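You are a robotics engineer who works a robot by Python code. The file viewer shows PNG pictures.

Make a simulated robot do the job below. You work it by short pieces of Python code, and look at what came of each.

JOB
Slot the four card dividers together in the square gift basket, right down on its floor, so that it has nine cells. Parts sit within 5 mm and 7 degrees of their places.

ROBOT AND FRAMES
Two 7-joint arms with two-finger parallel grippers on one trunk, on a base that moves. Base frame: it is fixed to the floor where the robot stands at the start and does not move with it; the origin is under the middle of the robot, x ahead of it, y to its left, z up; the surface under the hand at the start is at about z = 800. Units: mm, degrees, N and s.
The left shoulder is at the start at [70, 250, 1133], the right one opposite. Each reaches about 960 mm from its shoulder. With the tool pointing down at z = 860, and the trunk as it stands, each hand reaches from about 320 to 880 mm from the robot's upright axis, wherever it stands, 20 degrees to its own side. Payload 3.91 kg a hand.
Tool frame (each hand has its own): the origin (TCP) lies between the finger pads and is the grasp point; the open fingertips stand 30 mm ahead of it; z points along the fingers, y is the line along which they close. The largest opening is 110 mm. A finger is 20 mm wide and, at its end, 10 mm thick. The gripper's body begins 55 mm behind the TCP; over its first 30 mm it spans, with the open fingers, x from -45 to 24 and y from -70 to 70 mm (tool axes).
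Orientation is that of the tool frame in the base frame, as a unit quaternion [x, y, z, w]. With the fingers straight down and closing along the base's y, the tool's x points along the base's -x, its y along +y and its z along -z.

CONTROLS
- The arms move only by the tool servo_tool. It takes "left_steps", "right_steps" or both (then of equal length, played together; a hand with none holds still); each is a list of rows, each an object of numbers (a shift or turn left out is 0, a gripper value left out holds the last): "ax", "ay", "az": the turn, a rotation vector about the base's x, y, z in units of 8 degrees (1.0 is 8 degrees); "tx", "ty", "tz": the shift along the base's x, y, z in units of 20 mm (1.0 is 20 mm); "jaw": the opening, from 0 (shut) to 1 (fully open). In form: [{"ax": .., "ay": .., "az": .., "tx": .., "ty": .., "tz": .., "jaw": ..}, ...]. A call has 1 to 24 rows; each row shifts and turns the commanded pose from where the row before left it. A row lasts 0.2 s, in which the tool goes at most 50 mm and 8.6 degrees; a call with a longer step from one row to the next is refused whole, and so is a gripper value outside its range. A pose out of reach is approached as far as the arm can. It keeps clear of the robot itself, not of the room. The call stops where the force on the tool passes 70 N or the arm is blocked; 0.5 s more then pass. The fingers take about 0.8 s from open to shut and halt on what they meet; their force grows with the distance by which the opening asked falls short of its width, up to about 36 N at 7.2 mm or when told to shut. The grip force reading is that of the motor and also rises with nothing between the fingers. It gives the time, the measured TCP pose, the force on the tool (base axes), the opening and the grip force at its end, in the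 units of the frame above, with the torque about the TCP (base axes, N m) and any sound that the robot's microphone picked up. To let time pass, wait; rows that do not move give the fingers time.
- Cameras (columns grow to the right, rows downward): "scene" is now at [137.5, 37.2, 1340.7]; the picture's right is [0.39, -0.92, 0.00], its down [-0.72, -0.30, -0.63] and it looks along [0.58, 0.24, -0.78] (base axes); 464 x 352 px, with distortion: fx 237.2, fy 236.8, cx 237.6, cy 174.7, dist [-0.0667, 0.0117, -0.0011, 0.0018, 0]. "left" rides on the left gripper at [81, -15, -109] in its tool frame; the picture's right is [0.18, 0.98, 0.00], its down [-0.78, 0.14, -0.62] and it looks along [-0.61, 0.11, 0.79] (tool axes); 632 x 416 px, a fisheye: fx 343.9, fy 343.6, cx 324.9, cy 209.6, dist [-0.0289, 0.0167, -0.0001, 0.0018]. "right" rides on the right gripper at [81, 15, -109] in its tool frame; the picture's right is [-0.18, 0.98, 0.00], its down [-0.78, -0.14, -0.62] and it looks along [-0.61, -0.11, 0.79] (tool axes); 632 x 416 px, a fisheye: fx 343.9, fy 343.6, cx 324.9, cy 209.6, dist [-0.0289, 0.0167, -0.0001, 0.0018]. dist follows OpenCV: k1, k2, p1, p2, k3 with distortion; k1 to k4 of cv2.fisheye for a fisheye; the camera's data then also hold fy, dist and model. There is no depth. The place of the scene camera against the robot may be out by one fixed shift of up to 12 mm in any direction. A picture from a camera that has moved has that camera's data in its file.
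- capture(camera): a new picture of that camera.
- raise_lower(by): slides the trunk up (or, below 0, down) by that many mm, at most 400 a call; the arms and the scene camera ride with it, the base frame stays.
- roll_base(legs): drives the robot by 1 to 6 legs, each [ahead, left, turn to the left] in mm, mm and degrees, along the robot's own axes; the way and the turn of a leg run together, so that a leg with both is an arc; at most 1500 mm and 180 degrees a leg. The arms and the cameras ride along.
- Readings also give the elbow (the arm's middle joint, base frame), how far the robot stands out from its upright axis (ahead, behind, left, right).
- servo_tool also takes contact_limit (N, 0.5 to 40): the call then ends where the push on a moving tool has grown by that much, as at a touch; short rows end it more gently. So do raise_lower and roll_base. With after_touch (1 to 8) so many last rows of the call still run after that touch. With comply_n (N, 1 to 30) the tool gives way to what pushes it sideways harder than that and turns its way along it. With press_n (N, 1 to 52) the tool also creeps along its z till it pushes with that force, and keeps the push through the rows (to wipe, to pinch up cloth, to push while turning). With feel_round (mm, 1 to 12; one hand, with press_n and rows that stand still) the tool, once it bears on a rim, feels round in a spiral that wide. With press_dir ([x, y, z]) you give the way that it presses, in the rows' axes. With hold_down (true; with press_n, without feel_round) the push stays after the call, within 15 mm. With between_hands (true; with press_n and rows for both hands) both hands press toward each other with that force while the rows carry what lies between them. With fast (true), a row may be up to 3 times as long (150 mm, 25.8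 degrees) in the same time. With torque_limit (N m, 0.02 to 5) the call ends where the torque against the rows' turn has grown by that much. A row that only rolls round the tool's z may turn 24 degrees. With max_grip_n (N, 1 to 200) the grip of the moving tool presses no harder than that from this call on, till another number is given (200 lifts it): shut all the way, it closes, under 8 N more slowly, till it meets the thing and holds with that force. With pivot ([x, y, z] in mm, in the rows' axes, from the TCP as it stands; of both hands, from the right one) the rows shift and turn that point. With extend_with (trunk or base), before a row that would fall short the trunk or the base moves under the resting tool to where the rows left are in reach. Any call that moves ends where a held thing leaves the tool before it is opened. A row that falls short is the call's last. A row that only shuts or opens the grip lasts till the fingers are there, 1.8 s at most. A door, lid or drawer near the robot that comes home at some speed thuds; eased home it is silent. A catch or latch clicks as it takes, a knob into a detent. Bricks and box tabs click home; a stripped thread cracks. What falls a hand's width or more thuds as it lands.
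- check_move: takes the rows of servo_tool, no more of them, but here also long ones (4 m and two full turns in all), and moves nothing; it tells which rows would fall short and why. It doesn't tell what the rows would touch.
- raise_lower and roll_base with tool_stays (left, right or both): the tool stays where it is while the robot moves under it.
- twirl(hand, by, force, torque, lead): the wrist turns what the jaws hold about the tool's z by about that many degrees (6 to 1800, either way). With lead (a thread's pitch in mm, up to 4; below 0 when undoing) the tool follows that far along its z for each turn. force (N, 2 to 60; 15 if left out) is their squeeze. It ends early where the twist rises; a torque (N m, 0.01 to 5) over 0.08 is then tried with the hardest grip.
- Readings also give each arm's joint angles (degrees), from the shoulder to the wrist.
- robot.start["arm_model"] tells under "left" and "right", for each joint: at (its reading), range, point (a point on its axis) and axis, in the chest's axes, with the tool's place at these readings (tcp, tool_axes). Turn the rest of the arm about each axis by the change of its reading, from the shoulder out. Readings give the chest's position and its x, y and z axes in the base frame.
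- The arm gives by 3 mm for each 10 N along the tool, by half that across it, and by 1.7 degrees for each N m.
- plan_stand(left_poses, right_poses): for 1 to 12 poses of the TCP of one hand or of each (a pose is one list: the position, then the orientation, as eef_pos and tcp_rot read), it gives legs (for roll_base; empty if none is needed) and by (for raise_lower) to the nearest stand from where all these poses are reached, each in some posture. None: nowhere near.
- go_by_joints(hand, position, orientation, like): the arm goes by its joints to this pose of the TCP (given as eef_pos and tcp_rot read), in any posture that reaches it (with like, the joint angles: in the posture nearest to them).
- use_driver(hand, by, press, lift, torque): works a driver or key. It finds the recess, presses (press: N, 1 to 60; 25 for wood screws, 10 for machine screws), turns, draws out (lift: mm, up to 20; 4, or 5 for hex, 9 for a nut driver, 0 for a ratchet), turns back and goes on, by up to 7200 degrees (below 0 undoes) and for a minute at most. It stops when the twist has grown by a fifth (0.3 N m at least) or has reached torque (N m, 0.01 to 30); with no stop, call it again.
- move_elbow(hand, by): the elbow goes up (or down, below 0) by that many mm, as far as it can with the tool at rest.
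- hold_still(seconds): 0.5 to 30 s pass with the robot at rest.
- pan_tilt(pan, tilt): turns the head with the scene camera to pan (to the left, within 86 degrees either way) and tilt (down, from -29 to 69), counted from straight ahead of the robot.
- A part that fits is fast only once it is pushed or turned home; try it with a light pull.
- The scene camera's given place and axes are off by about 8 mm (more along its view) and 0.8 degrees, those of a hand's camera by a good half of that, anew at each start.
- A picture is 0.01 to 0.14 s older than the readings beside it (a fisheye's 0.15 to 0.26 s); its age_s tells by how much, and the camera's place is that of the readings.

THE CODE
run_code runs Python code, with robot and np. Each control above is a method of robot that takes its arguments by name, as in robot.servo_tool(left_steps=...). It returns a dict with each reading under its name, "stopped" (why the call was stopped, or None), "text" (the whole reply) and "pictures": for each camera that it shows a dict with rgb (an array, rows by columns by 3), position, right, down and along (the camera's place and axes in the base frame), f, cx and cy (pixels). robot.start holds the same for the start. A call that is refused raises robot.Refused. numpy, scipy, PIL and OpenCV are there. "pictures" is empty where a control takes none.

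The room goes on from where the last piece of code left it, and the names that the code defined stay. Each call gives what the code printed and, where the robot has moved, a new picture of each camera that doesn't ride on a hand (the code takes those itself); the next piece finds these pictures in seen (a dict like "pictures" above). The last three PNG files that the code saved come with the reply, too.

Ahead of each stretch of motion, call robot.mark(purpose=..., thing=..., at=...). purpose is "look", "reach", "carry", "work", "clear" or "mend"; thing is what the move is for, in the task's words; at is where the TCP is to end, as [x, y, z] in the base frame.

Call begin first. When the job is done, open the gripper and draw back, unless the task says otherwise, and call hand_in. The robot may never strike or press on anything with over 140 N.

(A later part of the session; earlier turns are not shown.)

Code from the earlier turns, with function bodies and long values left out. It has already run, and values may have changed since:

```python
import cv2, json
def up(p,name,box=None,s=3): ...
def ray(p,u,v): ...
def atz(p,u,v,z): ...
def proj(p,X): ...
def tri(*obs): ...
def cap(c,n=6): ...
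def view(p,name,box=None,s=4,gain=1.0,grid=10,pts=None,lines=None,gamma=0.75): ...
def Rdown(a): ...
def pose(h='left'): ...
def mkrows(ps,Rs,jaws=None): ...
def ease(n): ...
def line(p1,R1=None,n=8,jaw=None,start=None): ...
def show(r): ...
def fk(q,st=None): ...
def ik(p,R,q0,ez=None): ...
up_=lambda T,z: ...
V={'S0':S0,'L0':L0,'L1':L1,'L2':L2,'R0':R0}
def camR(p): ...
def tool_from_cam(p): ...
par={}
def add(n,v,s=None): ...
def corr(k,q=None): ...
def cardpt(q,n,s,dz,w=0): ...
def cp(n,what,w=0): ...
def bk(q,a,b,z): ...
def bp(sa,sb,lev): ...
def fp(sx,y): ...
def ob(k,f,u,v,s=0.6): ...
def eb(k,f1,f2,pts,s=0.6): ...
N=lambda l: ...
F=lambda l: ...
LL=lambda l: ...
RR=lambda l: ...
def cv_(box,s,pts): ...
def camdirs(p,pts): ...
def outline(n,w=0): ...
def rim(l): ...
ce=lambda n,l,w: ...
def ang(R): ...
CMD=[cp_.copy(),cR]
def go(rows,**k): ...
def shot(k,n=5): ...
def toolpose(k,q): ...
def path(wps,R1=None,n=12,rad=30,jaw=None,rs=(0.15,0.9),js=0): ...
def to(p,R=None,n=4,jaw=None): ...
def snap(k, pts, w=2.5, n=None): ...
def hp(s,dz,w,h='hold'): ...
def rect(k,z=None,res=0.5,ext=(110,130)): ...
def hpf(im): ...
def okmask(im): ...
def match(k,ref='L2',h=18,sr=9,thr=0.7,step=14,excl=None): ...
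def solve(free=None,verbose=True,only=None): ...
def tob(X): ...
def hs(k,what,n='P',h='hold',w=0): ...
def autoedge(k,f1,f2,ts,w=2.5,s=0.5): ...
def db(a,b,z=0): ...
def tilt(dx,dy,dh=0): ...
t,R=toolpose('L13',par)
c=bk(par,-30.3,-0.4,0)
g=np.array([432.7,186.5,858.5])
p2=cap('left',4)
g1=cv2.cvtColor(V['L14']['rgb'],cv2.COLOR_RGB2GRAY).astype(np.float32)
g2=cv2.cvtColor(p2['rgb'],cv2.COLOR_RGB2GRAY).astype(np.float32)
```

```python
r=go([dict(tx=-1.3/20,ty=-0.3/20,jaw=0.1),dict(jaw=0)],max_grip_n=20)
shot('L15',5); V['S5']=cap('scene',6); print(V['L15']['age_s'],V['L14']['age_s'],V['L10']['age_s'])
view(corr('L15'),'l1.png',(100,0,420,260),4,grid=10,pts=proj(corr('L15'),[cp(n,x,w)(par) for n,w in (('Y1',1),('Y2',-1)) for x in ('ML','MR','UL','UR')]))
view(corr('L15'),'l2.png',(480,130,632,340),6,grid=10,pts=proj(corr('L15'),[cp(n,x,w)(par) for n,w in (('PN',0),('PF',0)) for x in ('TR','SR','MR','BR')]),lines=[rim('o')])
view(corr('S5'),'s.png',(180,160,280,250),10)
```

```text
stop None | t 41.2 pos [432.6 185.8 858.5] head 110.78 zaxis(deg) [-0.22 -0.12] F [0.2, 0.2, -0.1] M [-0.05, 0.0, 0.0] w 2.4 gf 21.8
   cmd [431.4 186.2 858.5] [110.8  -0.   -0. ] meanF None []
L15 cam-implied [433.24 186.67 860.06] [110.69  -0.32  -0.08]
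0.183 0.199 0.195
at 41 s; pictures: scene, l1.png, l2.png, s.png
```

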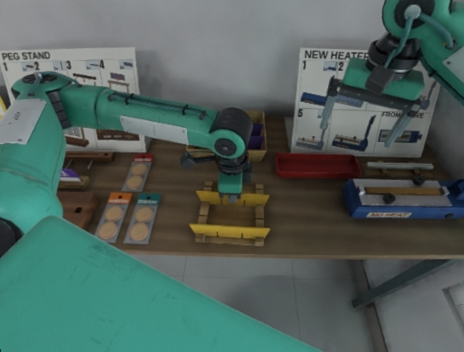

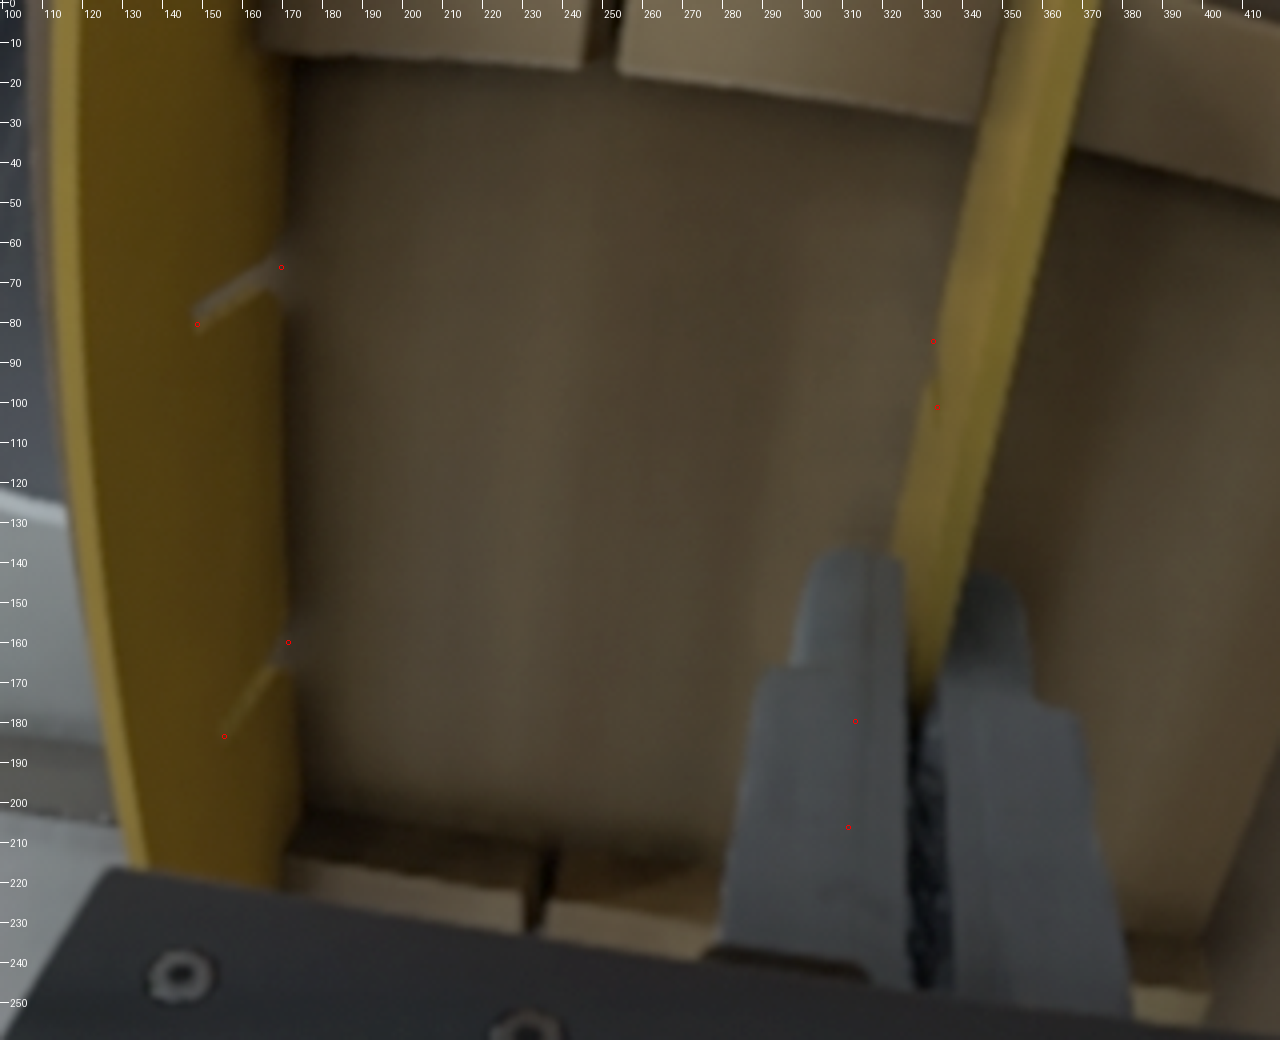

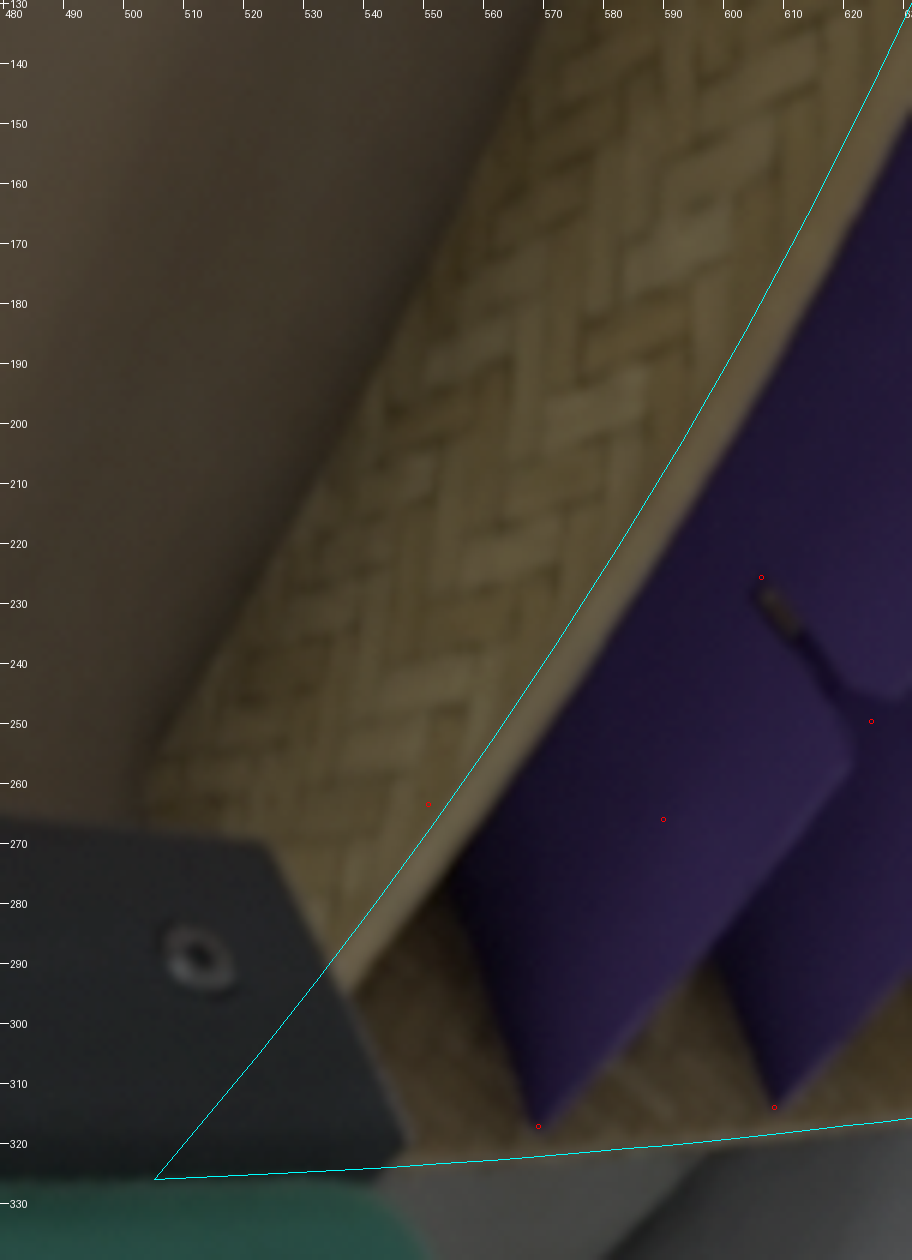

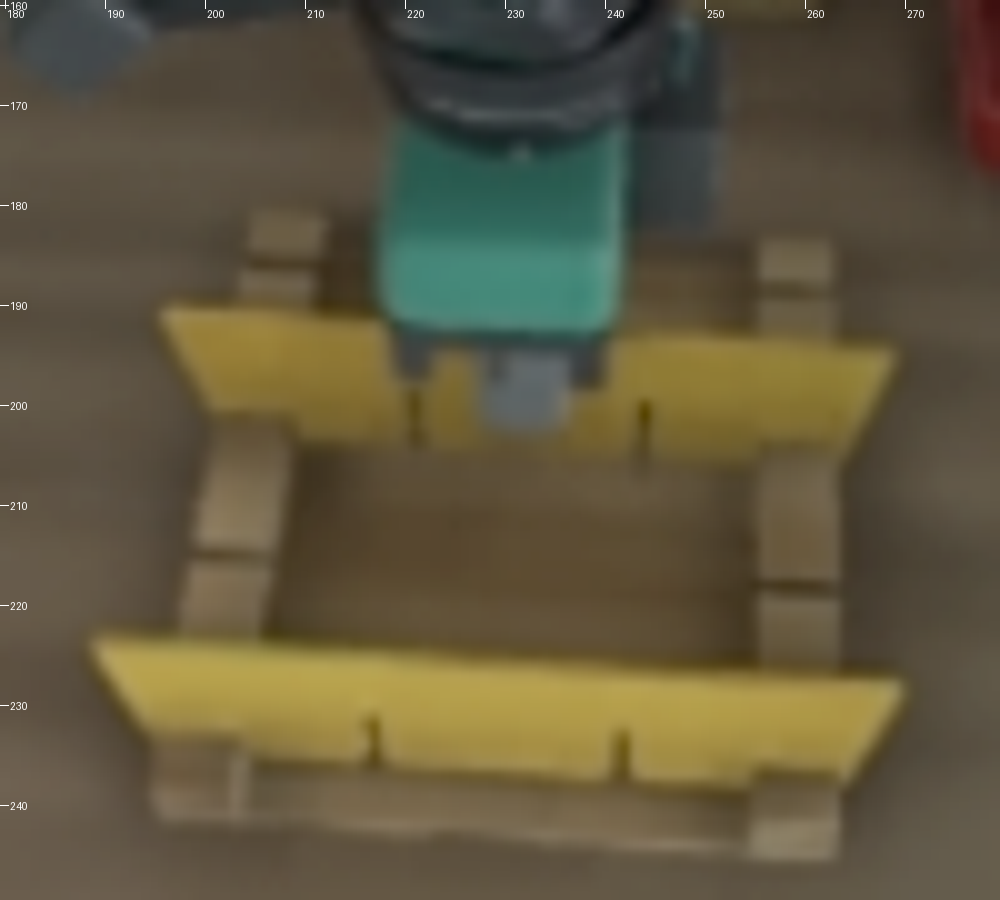

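```python
for k,m,s in (('L3',1.5,2),('L4',1.5,2),('L14',4,3)):
    add('d'+k,[0,0,m,0,0,0],[.6,.6,s,.1,.1,.1])
ob('L15',cp('Y1','ML',1),148,79.5,.8);ob('L15',cp('Y1','MR',1),154.7,183.5,1.2);ob('L15',cp('PN','TR',0),569.2,318.2,.8);ob('L15',cp('PF','TR',0),608.7,314.8,.8);ob('L15',cp('PN','SR',0),625,250.5,.8)
ob('L12',cp('Y2','TR',0),27,267.5,.8);ob('L12',cp('Y2','UL',1),27,94,.8);ob('L12',cp('Y2','UR',1),41,165.5,.8)
autoedge('L15',*ce('Y1','T',1),[0.12,0.25,0.4,0.5,0.6]); autoedge('L15',*ce('Y1','B',1),[0.15,0.2,0.4,0.5,0.6])
solve(verbose=False)
for n in ('PN','PF'): print(n,par[n],tob(cp(n,'SL')(par)),tob(cp(n,'SR')(par)))
t,R=toolpose('L15',par); print('card in tool',R.inv().apply(cardpt(par,'Y2',0,0)-t),par['dY'],par['mL'],par['H'],par['zf'])
mid=(cp('PN','SL')(par)+cp('PF','SL')(par))/2; tg=mid+db(-0.8,0); print(tg)
robot.mark(purpose='carry',thing='first yellow card divider',at=[float(tg[0]),float(tg[1]),858])
rows=path([[CMD[0][0],CMD[0][1],940],[tg[0]-8,tg[1]-4,940],[tg[0],tg[1],920]],Rdown(202.7),n=17,rs=(0.14,0.95))+[{},{}]
print(max(np.hypot(w.get('az',0),w.get('ax',0)) for w in rows)*8, robot.check_move(left_steps=rows)['text'])
```

```text
L15 [-1.1 -1.  -0.9 -0.8]
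L15 [0.1 0.1 0.1 0.1 0.3]
cost 131.6 1762
PN [617.6  288.5  112.7   -0.01 853.13] [-30.04  34.93 853.13] [-30.24 -36.81 853.13]
PF [671.49 311.64 112.51  -0.03 853.24] [ 28.72  35.33 853.24] [ 28.3  -36.41 853.24]
card in tool [ 0.44 -0.45  4.82] [90.68 80.33 29.38] [-2.5   0.31 -3.57  0.24  0.55 -0.41] [52.23] [801.05]
[630.02 332.88 853.18]
7.375226879470444 every row is in reach
at 41 s; pictures: scene
```

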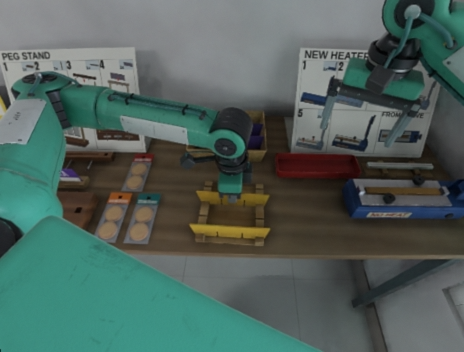

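```python
r=go(rows); print(r['left_joint angles'])
shot('L16',6); V['S6']=cap('scene',6); V['R1']=cap('right',8)
add('dL16',np.zeros(6),[1,1,1,.12,.12,.15])
match('L16','L6',thr=0.6); match('L16','L2',thr=0.6); solve(['dL16'],only=['L16'])
t,R=toolpose('L16',par); print(tob(t),ang(R))
view(corr('L16'),'l.png',None,2,grid=20,lines=[rim('o'),outline('PN',-1),outline('PF',-1)])
view(corr('L16'),'l1.png',(270,40,400,200),8,grid=10,pts=proj(corr('L16'),[cp(n,'SL',w)(par) for n in ('PN','PF') for w in (-1,1)]))
view(corr('R1'),'r.png',(490,20,632,200),7,grid=10)
```

```text
stop None | t 45.3 pos [631.  333.1 918.9] head -157.4 zaxis(deg) [-0.11 -0.02] F [-0.4, -0.2, -0.7] M [0.04, -0.03, -0.03] w 2.5 gf 21.7
   cmd [630.02 332.88 920.  ] [202.7   0.   -0. ] meanF [0.2, -0.49, -0.45] []
[85.8, 52.4, -86.7, 92.4, 87.2, -89.9, 62.6]
L16 cam-implied [631.8  334.87 920.86] [202.65  -0.04   0.02]
L16 L6 13 [-0.24 -0.14] [0.36 0.19]
L16 L2 18 [-0.28 -0.17] [0.37 0.21]
cost 16.1 68
dL16 [ 0.25  0.12  0.03  0.05 -0.04 -0.13] +- [0.26 0.25 0.33 0.11 0.11 0.07]
 match rms {('L16', 'L6'): 0.35, ('L16', 'L2'): 0.38}
[ -0.48  35.73 919.45] [202.52  -0.01   0.05]
at 45 s; pictures: scene, l.png, l1.png, r.png
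```

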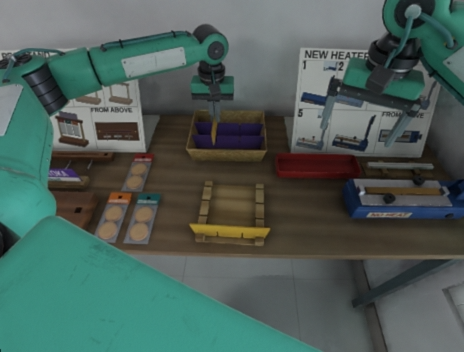

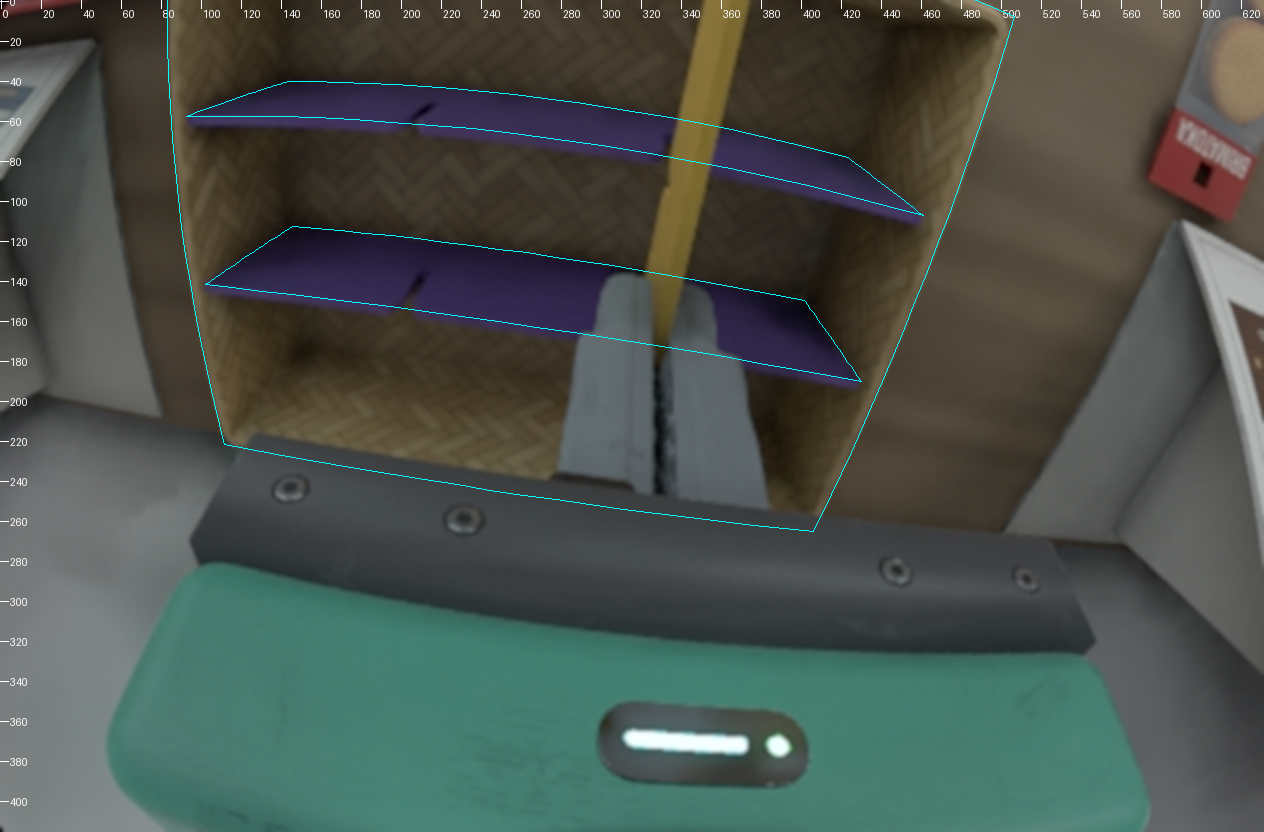

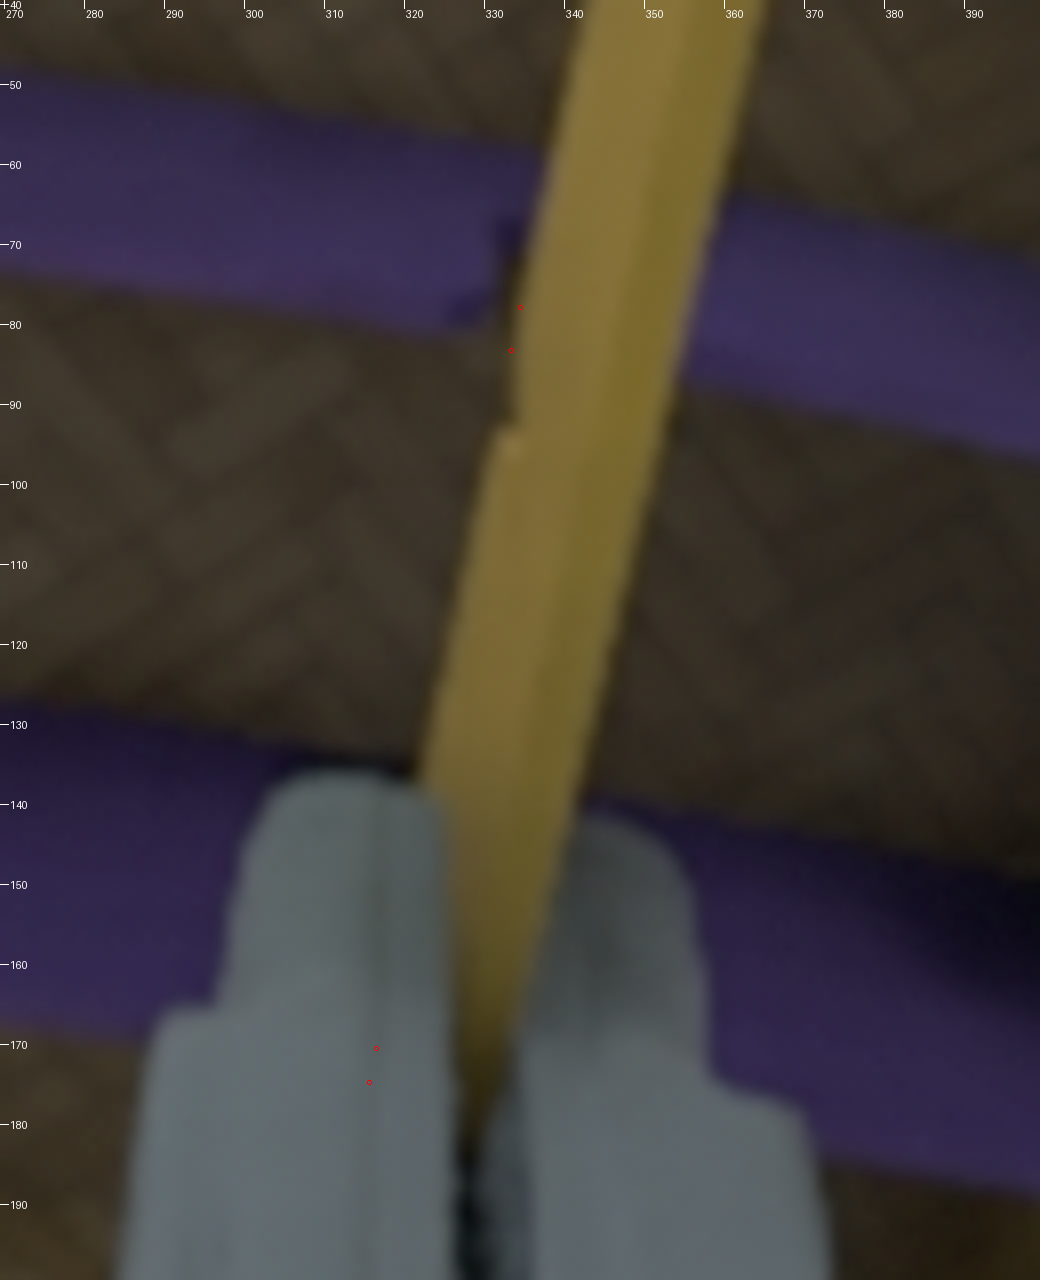

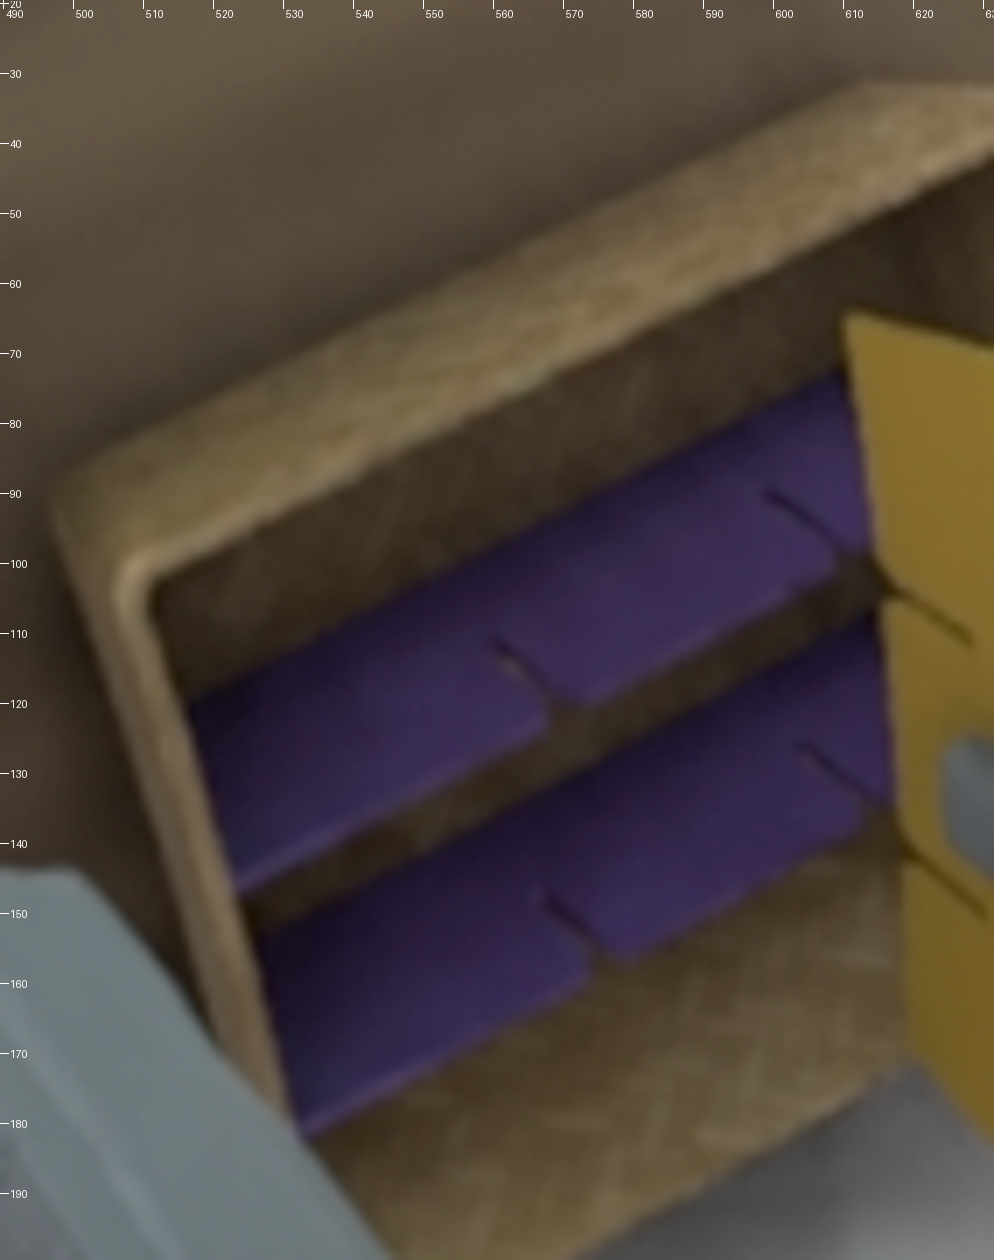

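```python
add('h2',[-0.5,5,0],[2,1.5,0.3])
for n in ('PN','PF'):
    autoedge('L16',*ce(n,'T',1),[0.04,0.12,0.2,0.48,0.58,0.75,0.85,0.95] if n=='PN' else [0.04,0.12,0.5,0.58,0.75,0.85,0.95],2)
    autoedge('L16',*ce(n,'B',-1),[0.08,0.16,0.5,0.58,0.75,0.85,0.92],2)
autoedge('L16',*LL('o'),np.linspace(0.1,0.85,5),2.5);autoedge('L16',*RR('o'),np.linspace(0.25,0.85,5),2.5)
b=(270,40)
eb('L16',hp(100,0,1,'h2'),hp(-100,0,1,'h2'),snap('L16',[(372,10),*cv_(b,8,[(762,30),(690,330),(600,740)])]),.4)
eb('L16',hp(100,1,-1,'h2'),hp(-100,1,-1,'h2'),snap('L16',[(350,10),*cv_(b,8,[(583,30),(480,500),(428,740)])]),.4)
b=(490,20)
for f,xy in [(cp('PN','ML',-1),(765,490)),(cp('PF','ML',-1),(798,746)),(cp('PN','MR',-1),(490,643)),(cp('PF','MR',-1),(543,894)),(cp('PN','SR',1),(567,718)),(cp('PF','SR',1),(610,974)),(hs('L16','ML','Y','h2',-1),(974,644)),(hs('L16','MR','Y','h2',-1),(987,917)),(hs('L16','BL','Y','h2',-1),(843,313))]:
    u,v=cv_(b,7,[xy])[0]; print(proj(corr('R1'),f(par,None))[0]-(u,v)); ob('R1',f,u,v,.5)
solve(verbose=False)
def report(k,h,side):
    t,R=toolpose(k,par); print('tool',tob(t),ang(R),h,par[h])
    for n,wh in (('PN','UL'),('PF','UR')): print(n,'slot',tob(cp(n,'S'+side)(par)),'yellow mouth',tob(hs(k,wh,'Y',h)(par,None)))
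report('L16','h2','L'); print(par['mL'],par['B'],par['Bd'],par['dY'],par['dP'])
c=corr('L16')
view(c,'l1.png',(300,50,370,120),12,grid=10,pts=proj(c,[hp(par['dY'][2]+s,1,-1,'h2')(par,c) for s in (-4.7,4.7)]+[cardpt(par,'PN',par['dP'][2]-s,dz,w) for s,dz,w in ((4.7,0,1),(4.7,0,-1),(1.8,26,-1))]))
view(c,'l2.png',(80,30,240,170),7,grid=10,pts=proj(c,[cp(n,x,w)(par) for n in ('PN','PF') for x,w in (('SR',1),('MR',-1),('TR',0))]))
```

```text
L16 [ 0.   0.   0.  -0.2 -0.1 -0.2 -0.2 -0.2]
L16 [ 0.1  0.2 -0.1  0.  -0.2  0.   0.1]
L16 [ 0.   0.1 -0.3 -0.2 -0.2 -0.3 -0.3]
L16 [-0.3  0.  -0.3 -0.1 -0.2 -0.3 -0.6]
L16 [0.3 0.7 0.1 0.  0.1]
L16 [0.4 0.5 0.2 0.1 0.2]
[0.38 0.51]
[ 0.6  -0.03]
[-0.08 -0.38]
[-0.43 -0.6 ]
[ 0.54 -0.16]
[ 0.4  -0.36]
[ 0.49 -0.15]
[-0.04 -0.67]
[1.1  1.42]
cost 158.2 1898
tool [ -0.55  35.51 919.55] [202.56   0.01   0.05] h2 [-0.48  5.12  0.2 ]
PN slot [-30.04  34.68 853.08] yellow mouth [-29.46  35.72 862.04]
PF slot [ 28.72  35.08 853.29] yellow mouth [ 29.38  35.39 862.26]
[-2.46  0.25 -3.62  0.22  0.53 -0.44] [644.94 301.25  22.88] [ 96.23 116.43 854.83  85.39 105.29 799.86   4.61] [90.74 80.94 29.42] [110.37 100.79  35.9 ]
at 45 s; pictures: l1.png, l2.png
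```

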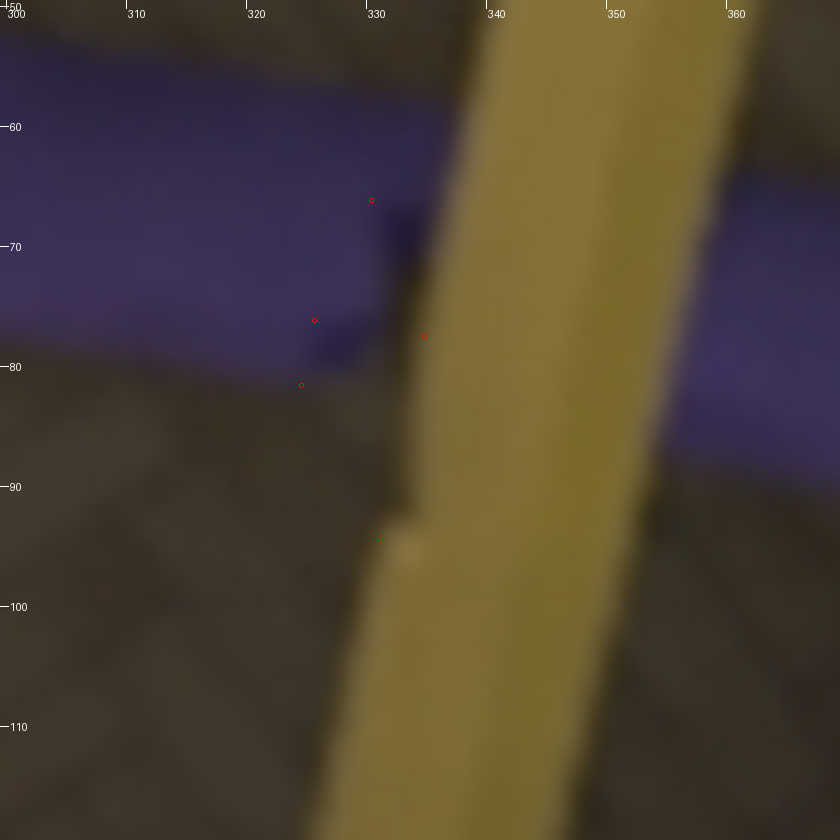

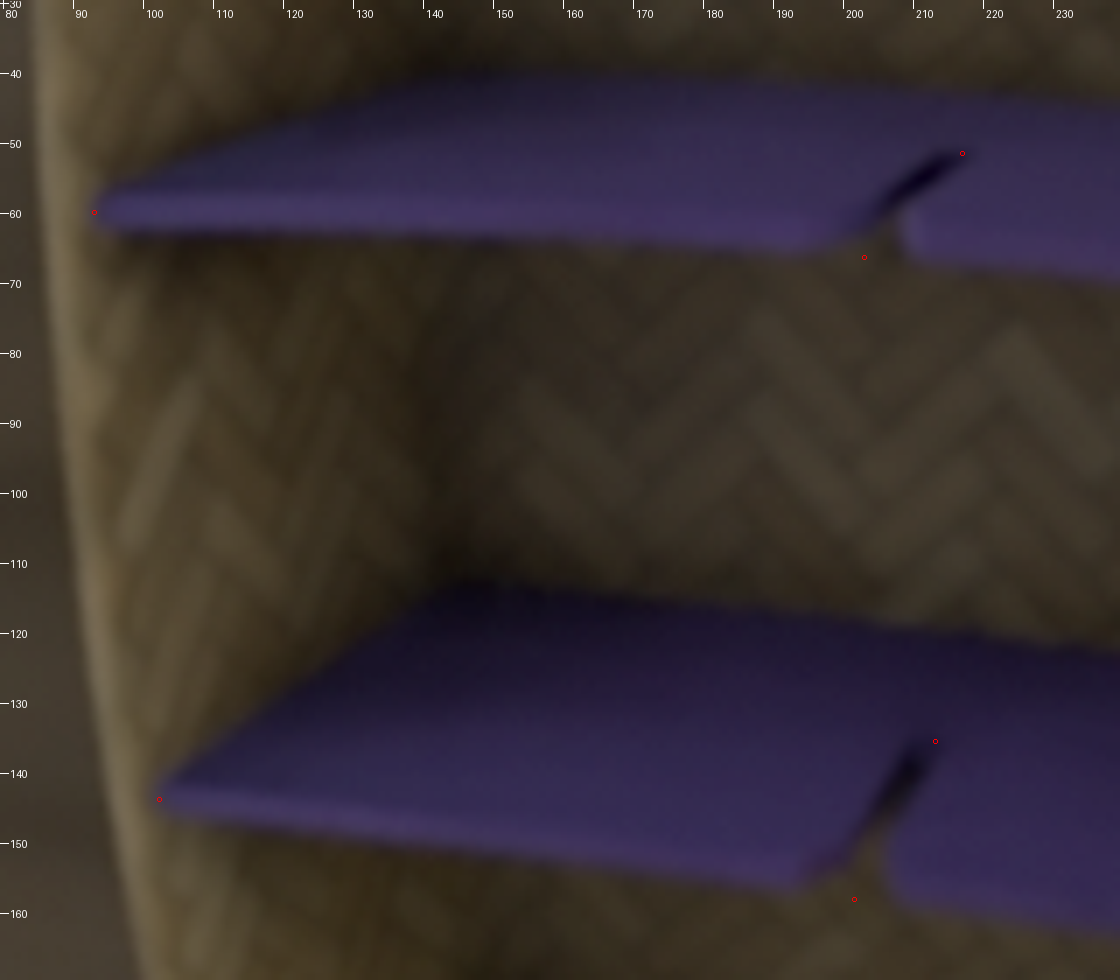

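```python
p=CMD[0]+db(-0.6,-0.65)
r=go(path([[p[0],p[1],913],[p[0],p[1],889]],tilt(0,0,0.35)*CMD[1],n=7,rad=3,rs=(0,0.3))+[{},{}],contact_limit=3)
assert r['stopped'] is None
def reg(k,ref):
    add('d'+k,np.zeros(6),[1,1,1,.12,.12,.15]); match(k,ref,thr=0.6); match(k,'L7',thr=0.6); solve(['d'+k],only=[k])
shot('L17',5); V['R2']=cap('right',6); reg('L17','L16'); report('L17','h2','L')
view(corr('L17'),'l.png',None,2,grid=20,lines=[rim('o'),outline('PN',-1),outline('PF',-1)])
view(corr('L17'),'l1.png',(290,50,380,150),10,grid=10)
view(corr('R2'),'r.png',(490,20,632,200),6,grid=10)
```

```text
stop None | t 47.4 pos [631.2 333.  889.5] head -156.93 zaxis(deg) [-0.09 -0.14] F [0.1, -0.2, -1.0] M [0.01, 0.0, -0.02] w 2.5 gf 22.2
   cmd [629.71 332.05 889.  ] [203.05   0.    -0.  ] meanF [0.0, 0.13, 0.2] []
L17 cam-implied [631.94 334.   889.33] [203.09  -0.09  -0.19]
L17 L16 19 [-0.38 -0.48] [0.29 0.17]
L17 L7 8 [-0.35 -0.48] [0.13 0.23]
cost 8.1 60
dL17 [ 0.32  0.44 -0.5   0.05  0.04  0.05] +- [0.2  0.2  0.26 0.11 0.11 0.06]
 match rms {('L17', 'L16'): 0.29, ('L17', 'L7'): 0.26}
tool [ -0.51  35.25 888.27] [203.12  -0.1   -0.06] h2 [-0.48  5.12  0.2 ]
PN slot [-30.04  34.68 853.08] yellow mouth [-29.56  35.11 830.83]
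PF slot [ 28.72  35.08 853.29] yellow mouth [ 29.28  35.35 830.92]
at 47 s; pictures: scene, l.png, l1.png, r.png
```

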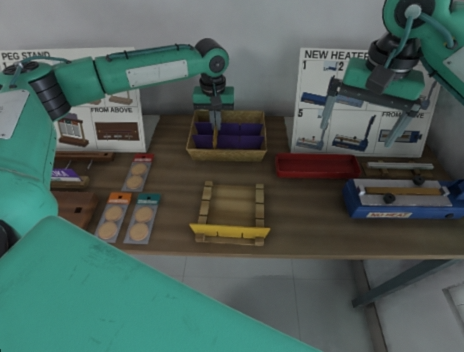

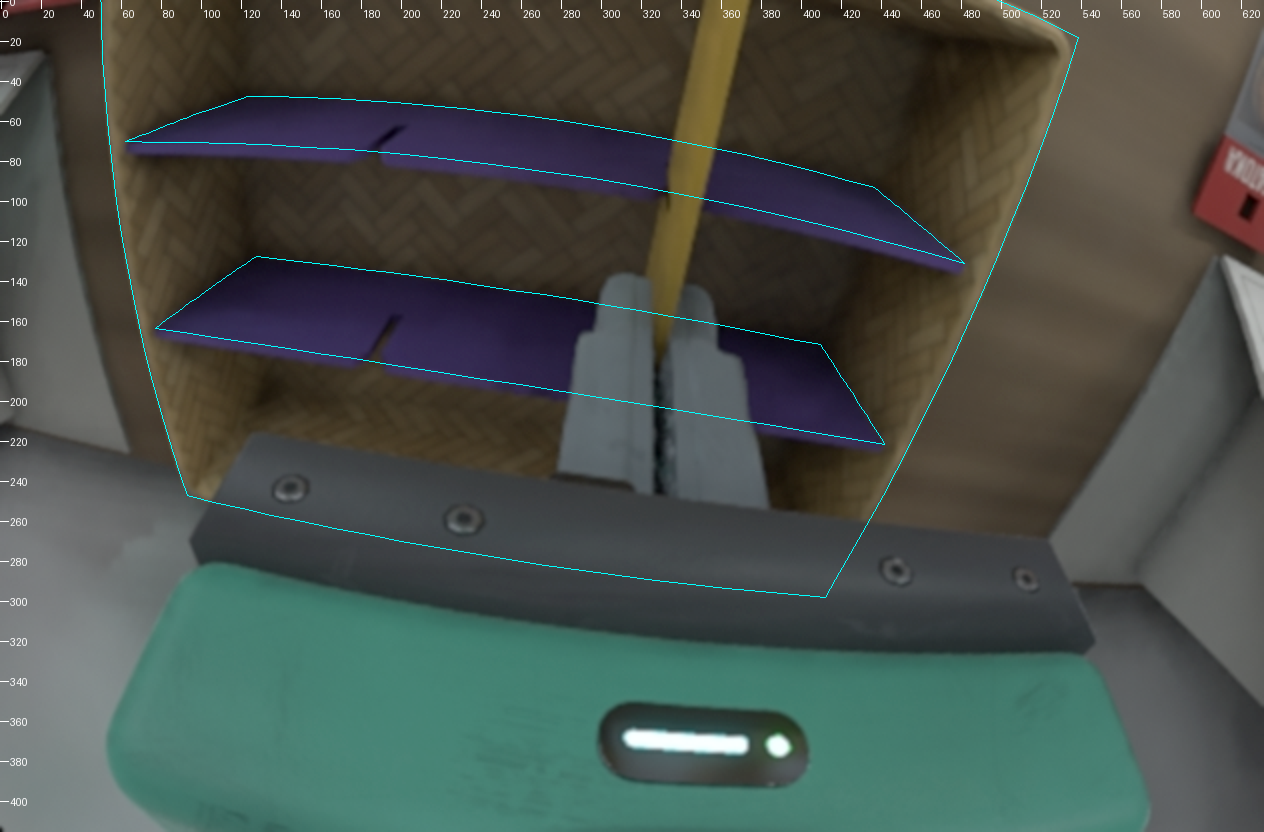

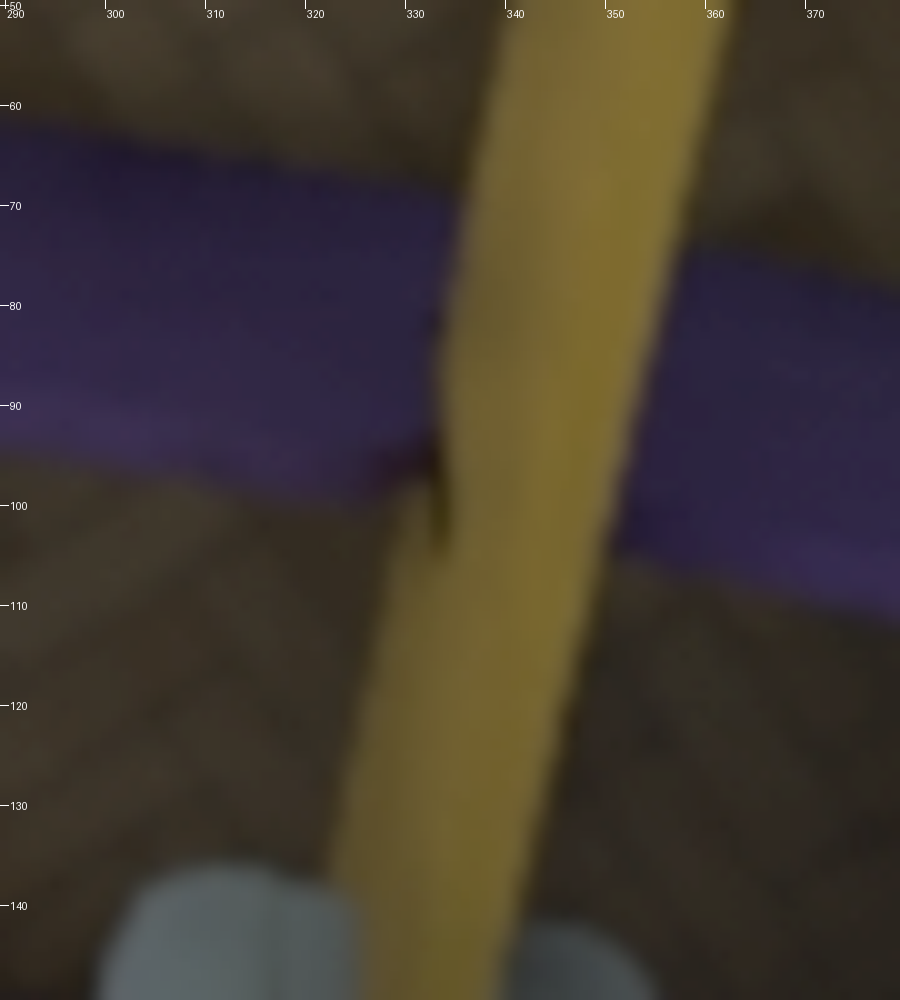

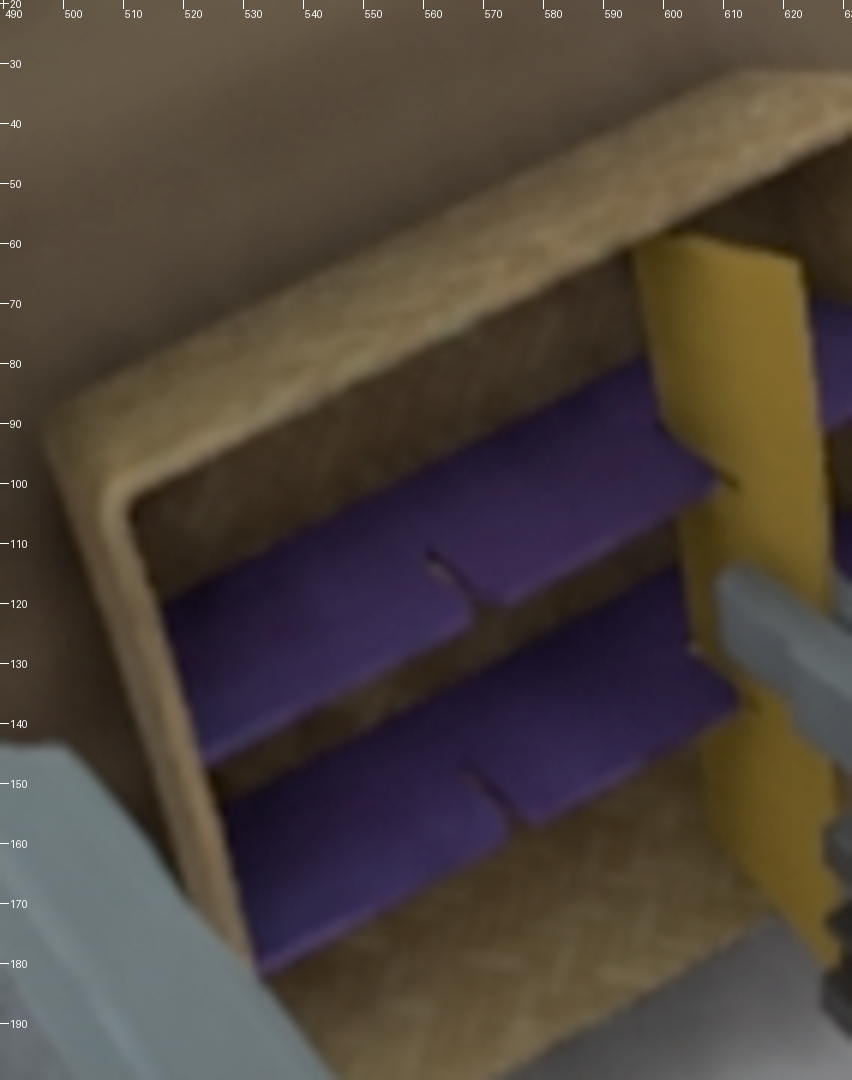

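```python
p=CMD[0]+db(-0.2,-0.3)
robot.mark(purpose='work',thing='first yellow card divider',at=[float(p[0]),float(p[1]),858])
r=go(path([[p[0],p[1],886],[p[0],p[1],857.5]],n=10,rad=1)+[{},{},{}],contact_limit=9); print(r['text'])
shot('L18',5); V['R3']=cap('right',6)
if r['stopped']: del V['L18']['cmd']
reg('L18','L17'); report('L18','h2','L')
view(corr('L18'),'l.png',None,2,grid=20,lines=[rim('o'),outline('PN',-1),outline('PF',-1)])
view(corr('R3'),'r.png',(490,20,632,200),6,grid=10)
```

```text
stop None | t 50.1 pos [629.8 331.5 859.9] head -156.93 zaxis(deg) [-0.11 -0.02] F [0.1, 0.7, 1.8] M [-0.01, 0.0, 0.0] w 2.5 gf 22.5
   cmd [629.65 331.69 857.5 ] [203.05   0.    -0.  ] meanF [-0.92, 0.48, 1.02] []
clock: 50.1
left_eef_pos: [629.8, 331.5, 859.9]
left_tcp_rot: [-0.2, 0.98, 0.0, -0.001]
left_contact_force: [0.1, 0.7, 1.8]
left_mean force: [-0.92, 0.48, 1.02]
left_moment: [-0.01, 0.0, 0.0]
left_gripper_width: 2.5
left_finger_force: 22.5
left_joint angles: [80.4, 51.6, -87.8, 91.3, 83.8, -84.7, 63.0]
left_elbow: [333.3, 549.4, 1087.1]
right_eef_pos: [539.9, -25.3, 1065.4]
right_tcp_rot: [0.001, 1.0, -0.001, -0.001]
right_contact_force: [-0.8, 0.0, 0.1]
right_mean force: [0.38, -0.17, 0.04]
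right_moment: [-0.02, 0.0, 0.01]
right_gripper_width: 110.0
right_finger_force: 0.0
right_joint angles: [84.9, 17.6, -64.3, 98.9, -91.4, 114.6, -100.1]
right_elbow: [455.0, -354.9, 1101.4]
left joints allow a turn about the tool's z of: [230.0, -110.0]
trunk travel left (down, up): [-567.0, 373.0]
robot x, y, heading: [1.7, -0.8, -0.3]
stands out: [685.0, 290.0, 626.0, 428.0]
chest position: [5.0, 1.3, 1131.9]
chest axes: [[1.0, 0.0, -0.0041], [0.0, 1.0, -0.0011], [0.0041, 0.0011, 1.0]]
head pan, tilt: [22.9, 51.0]
L18 cam-implied [631.89 332.67 860.63] [203.13  -0.01  -0.08]
L18 L17 19 [ 0.2  -0.21] [0.15 0.14]
L18 L7 8 [ 0.12 -0.17] [0.17 0.1 ]
cost 2.9 60
dL18 [-0.04  0.06 -0.44  0.01  0.05  0.01] +- [0.14 0.13 0.21 0.11 0.11 0.06]
 match rms {('L18', 'L17'): 0.16, ('L18', 'L7'): 0.17}
tool [ -1.86  34.25 858.41] [203.09  -0.09  -0.02] h2 [-0.48  5.12  0.2 ]
PN slot [-30.04  34.68 853.08] yellow mouth [-30.89  34.16 800.95]
PF slot [ 28.72  35.08 853.29] yellow mouth [ 27.95  34.37 801.06]
at 50 s; pictures: scene, l.png, r.png
```

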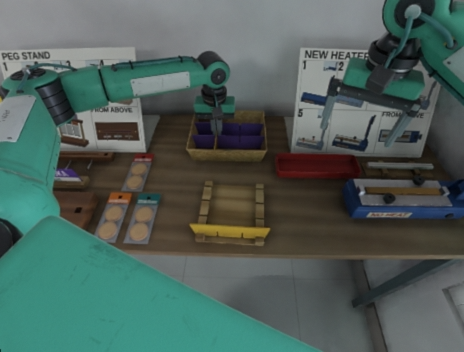

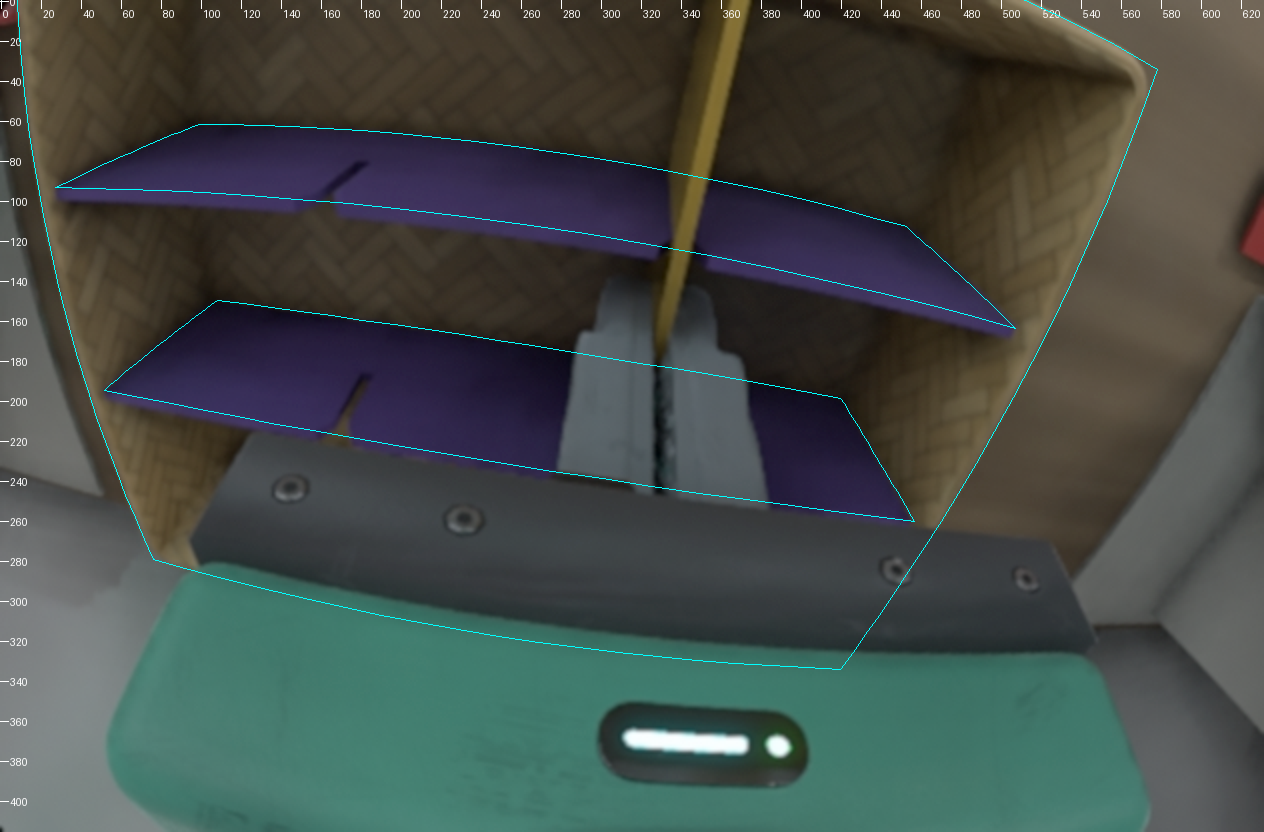

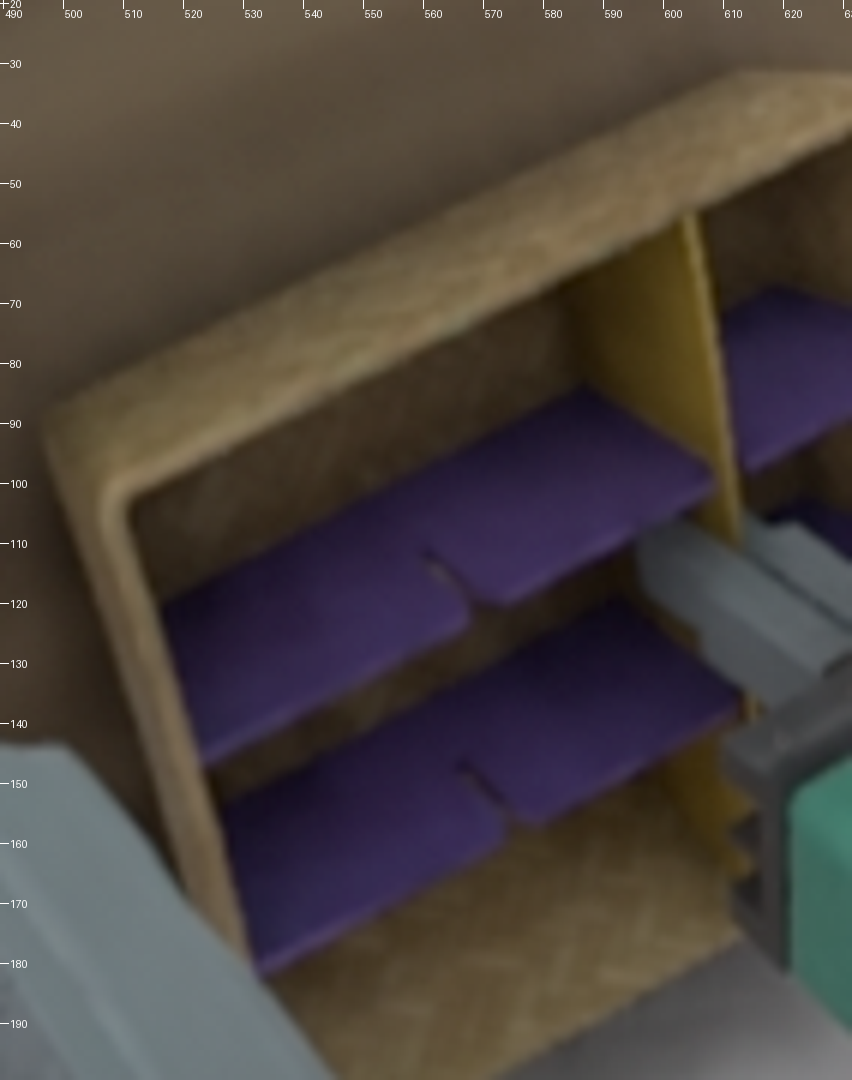

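```python
r=go([dict(tz=-1.5/20),{},{},{}])
```

```text
stop None | t 51.0 pos [629.8 331.6 859.8] head -156.93 zaxis(deg) [-0.09 -0.14] F [-0.4, 0.3, 4.9] M [-0.01, 0.05, -0.03] w 2.5 gf 21.8
   cmd [629.65 331.69 856.  ] [203.05   0.    -0.  ] meanF [-0.51, 0.08, 4.71] []
at 51 s; pictures: scene
```

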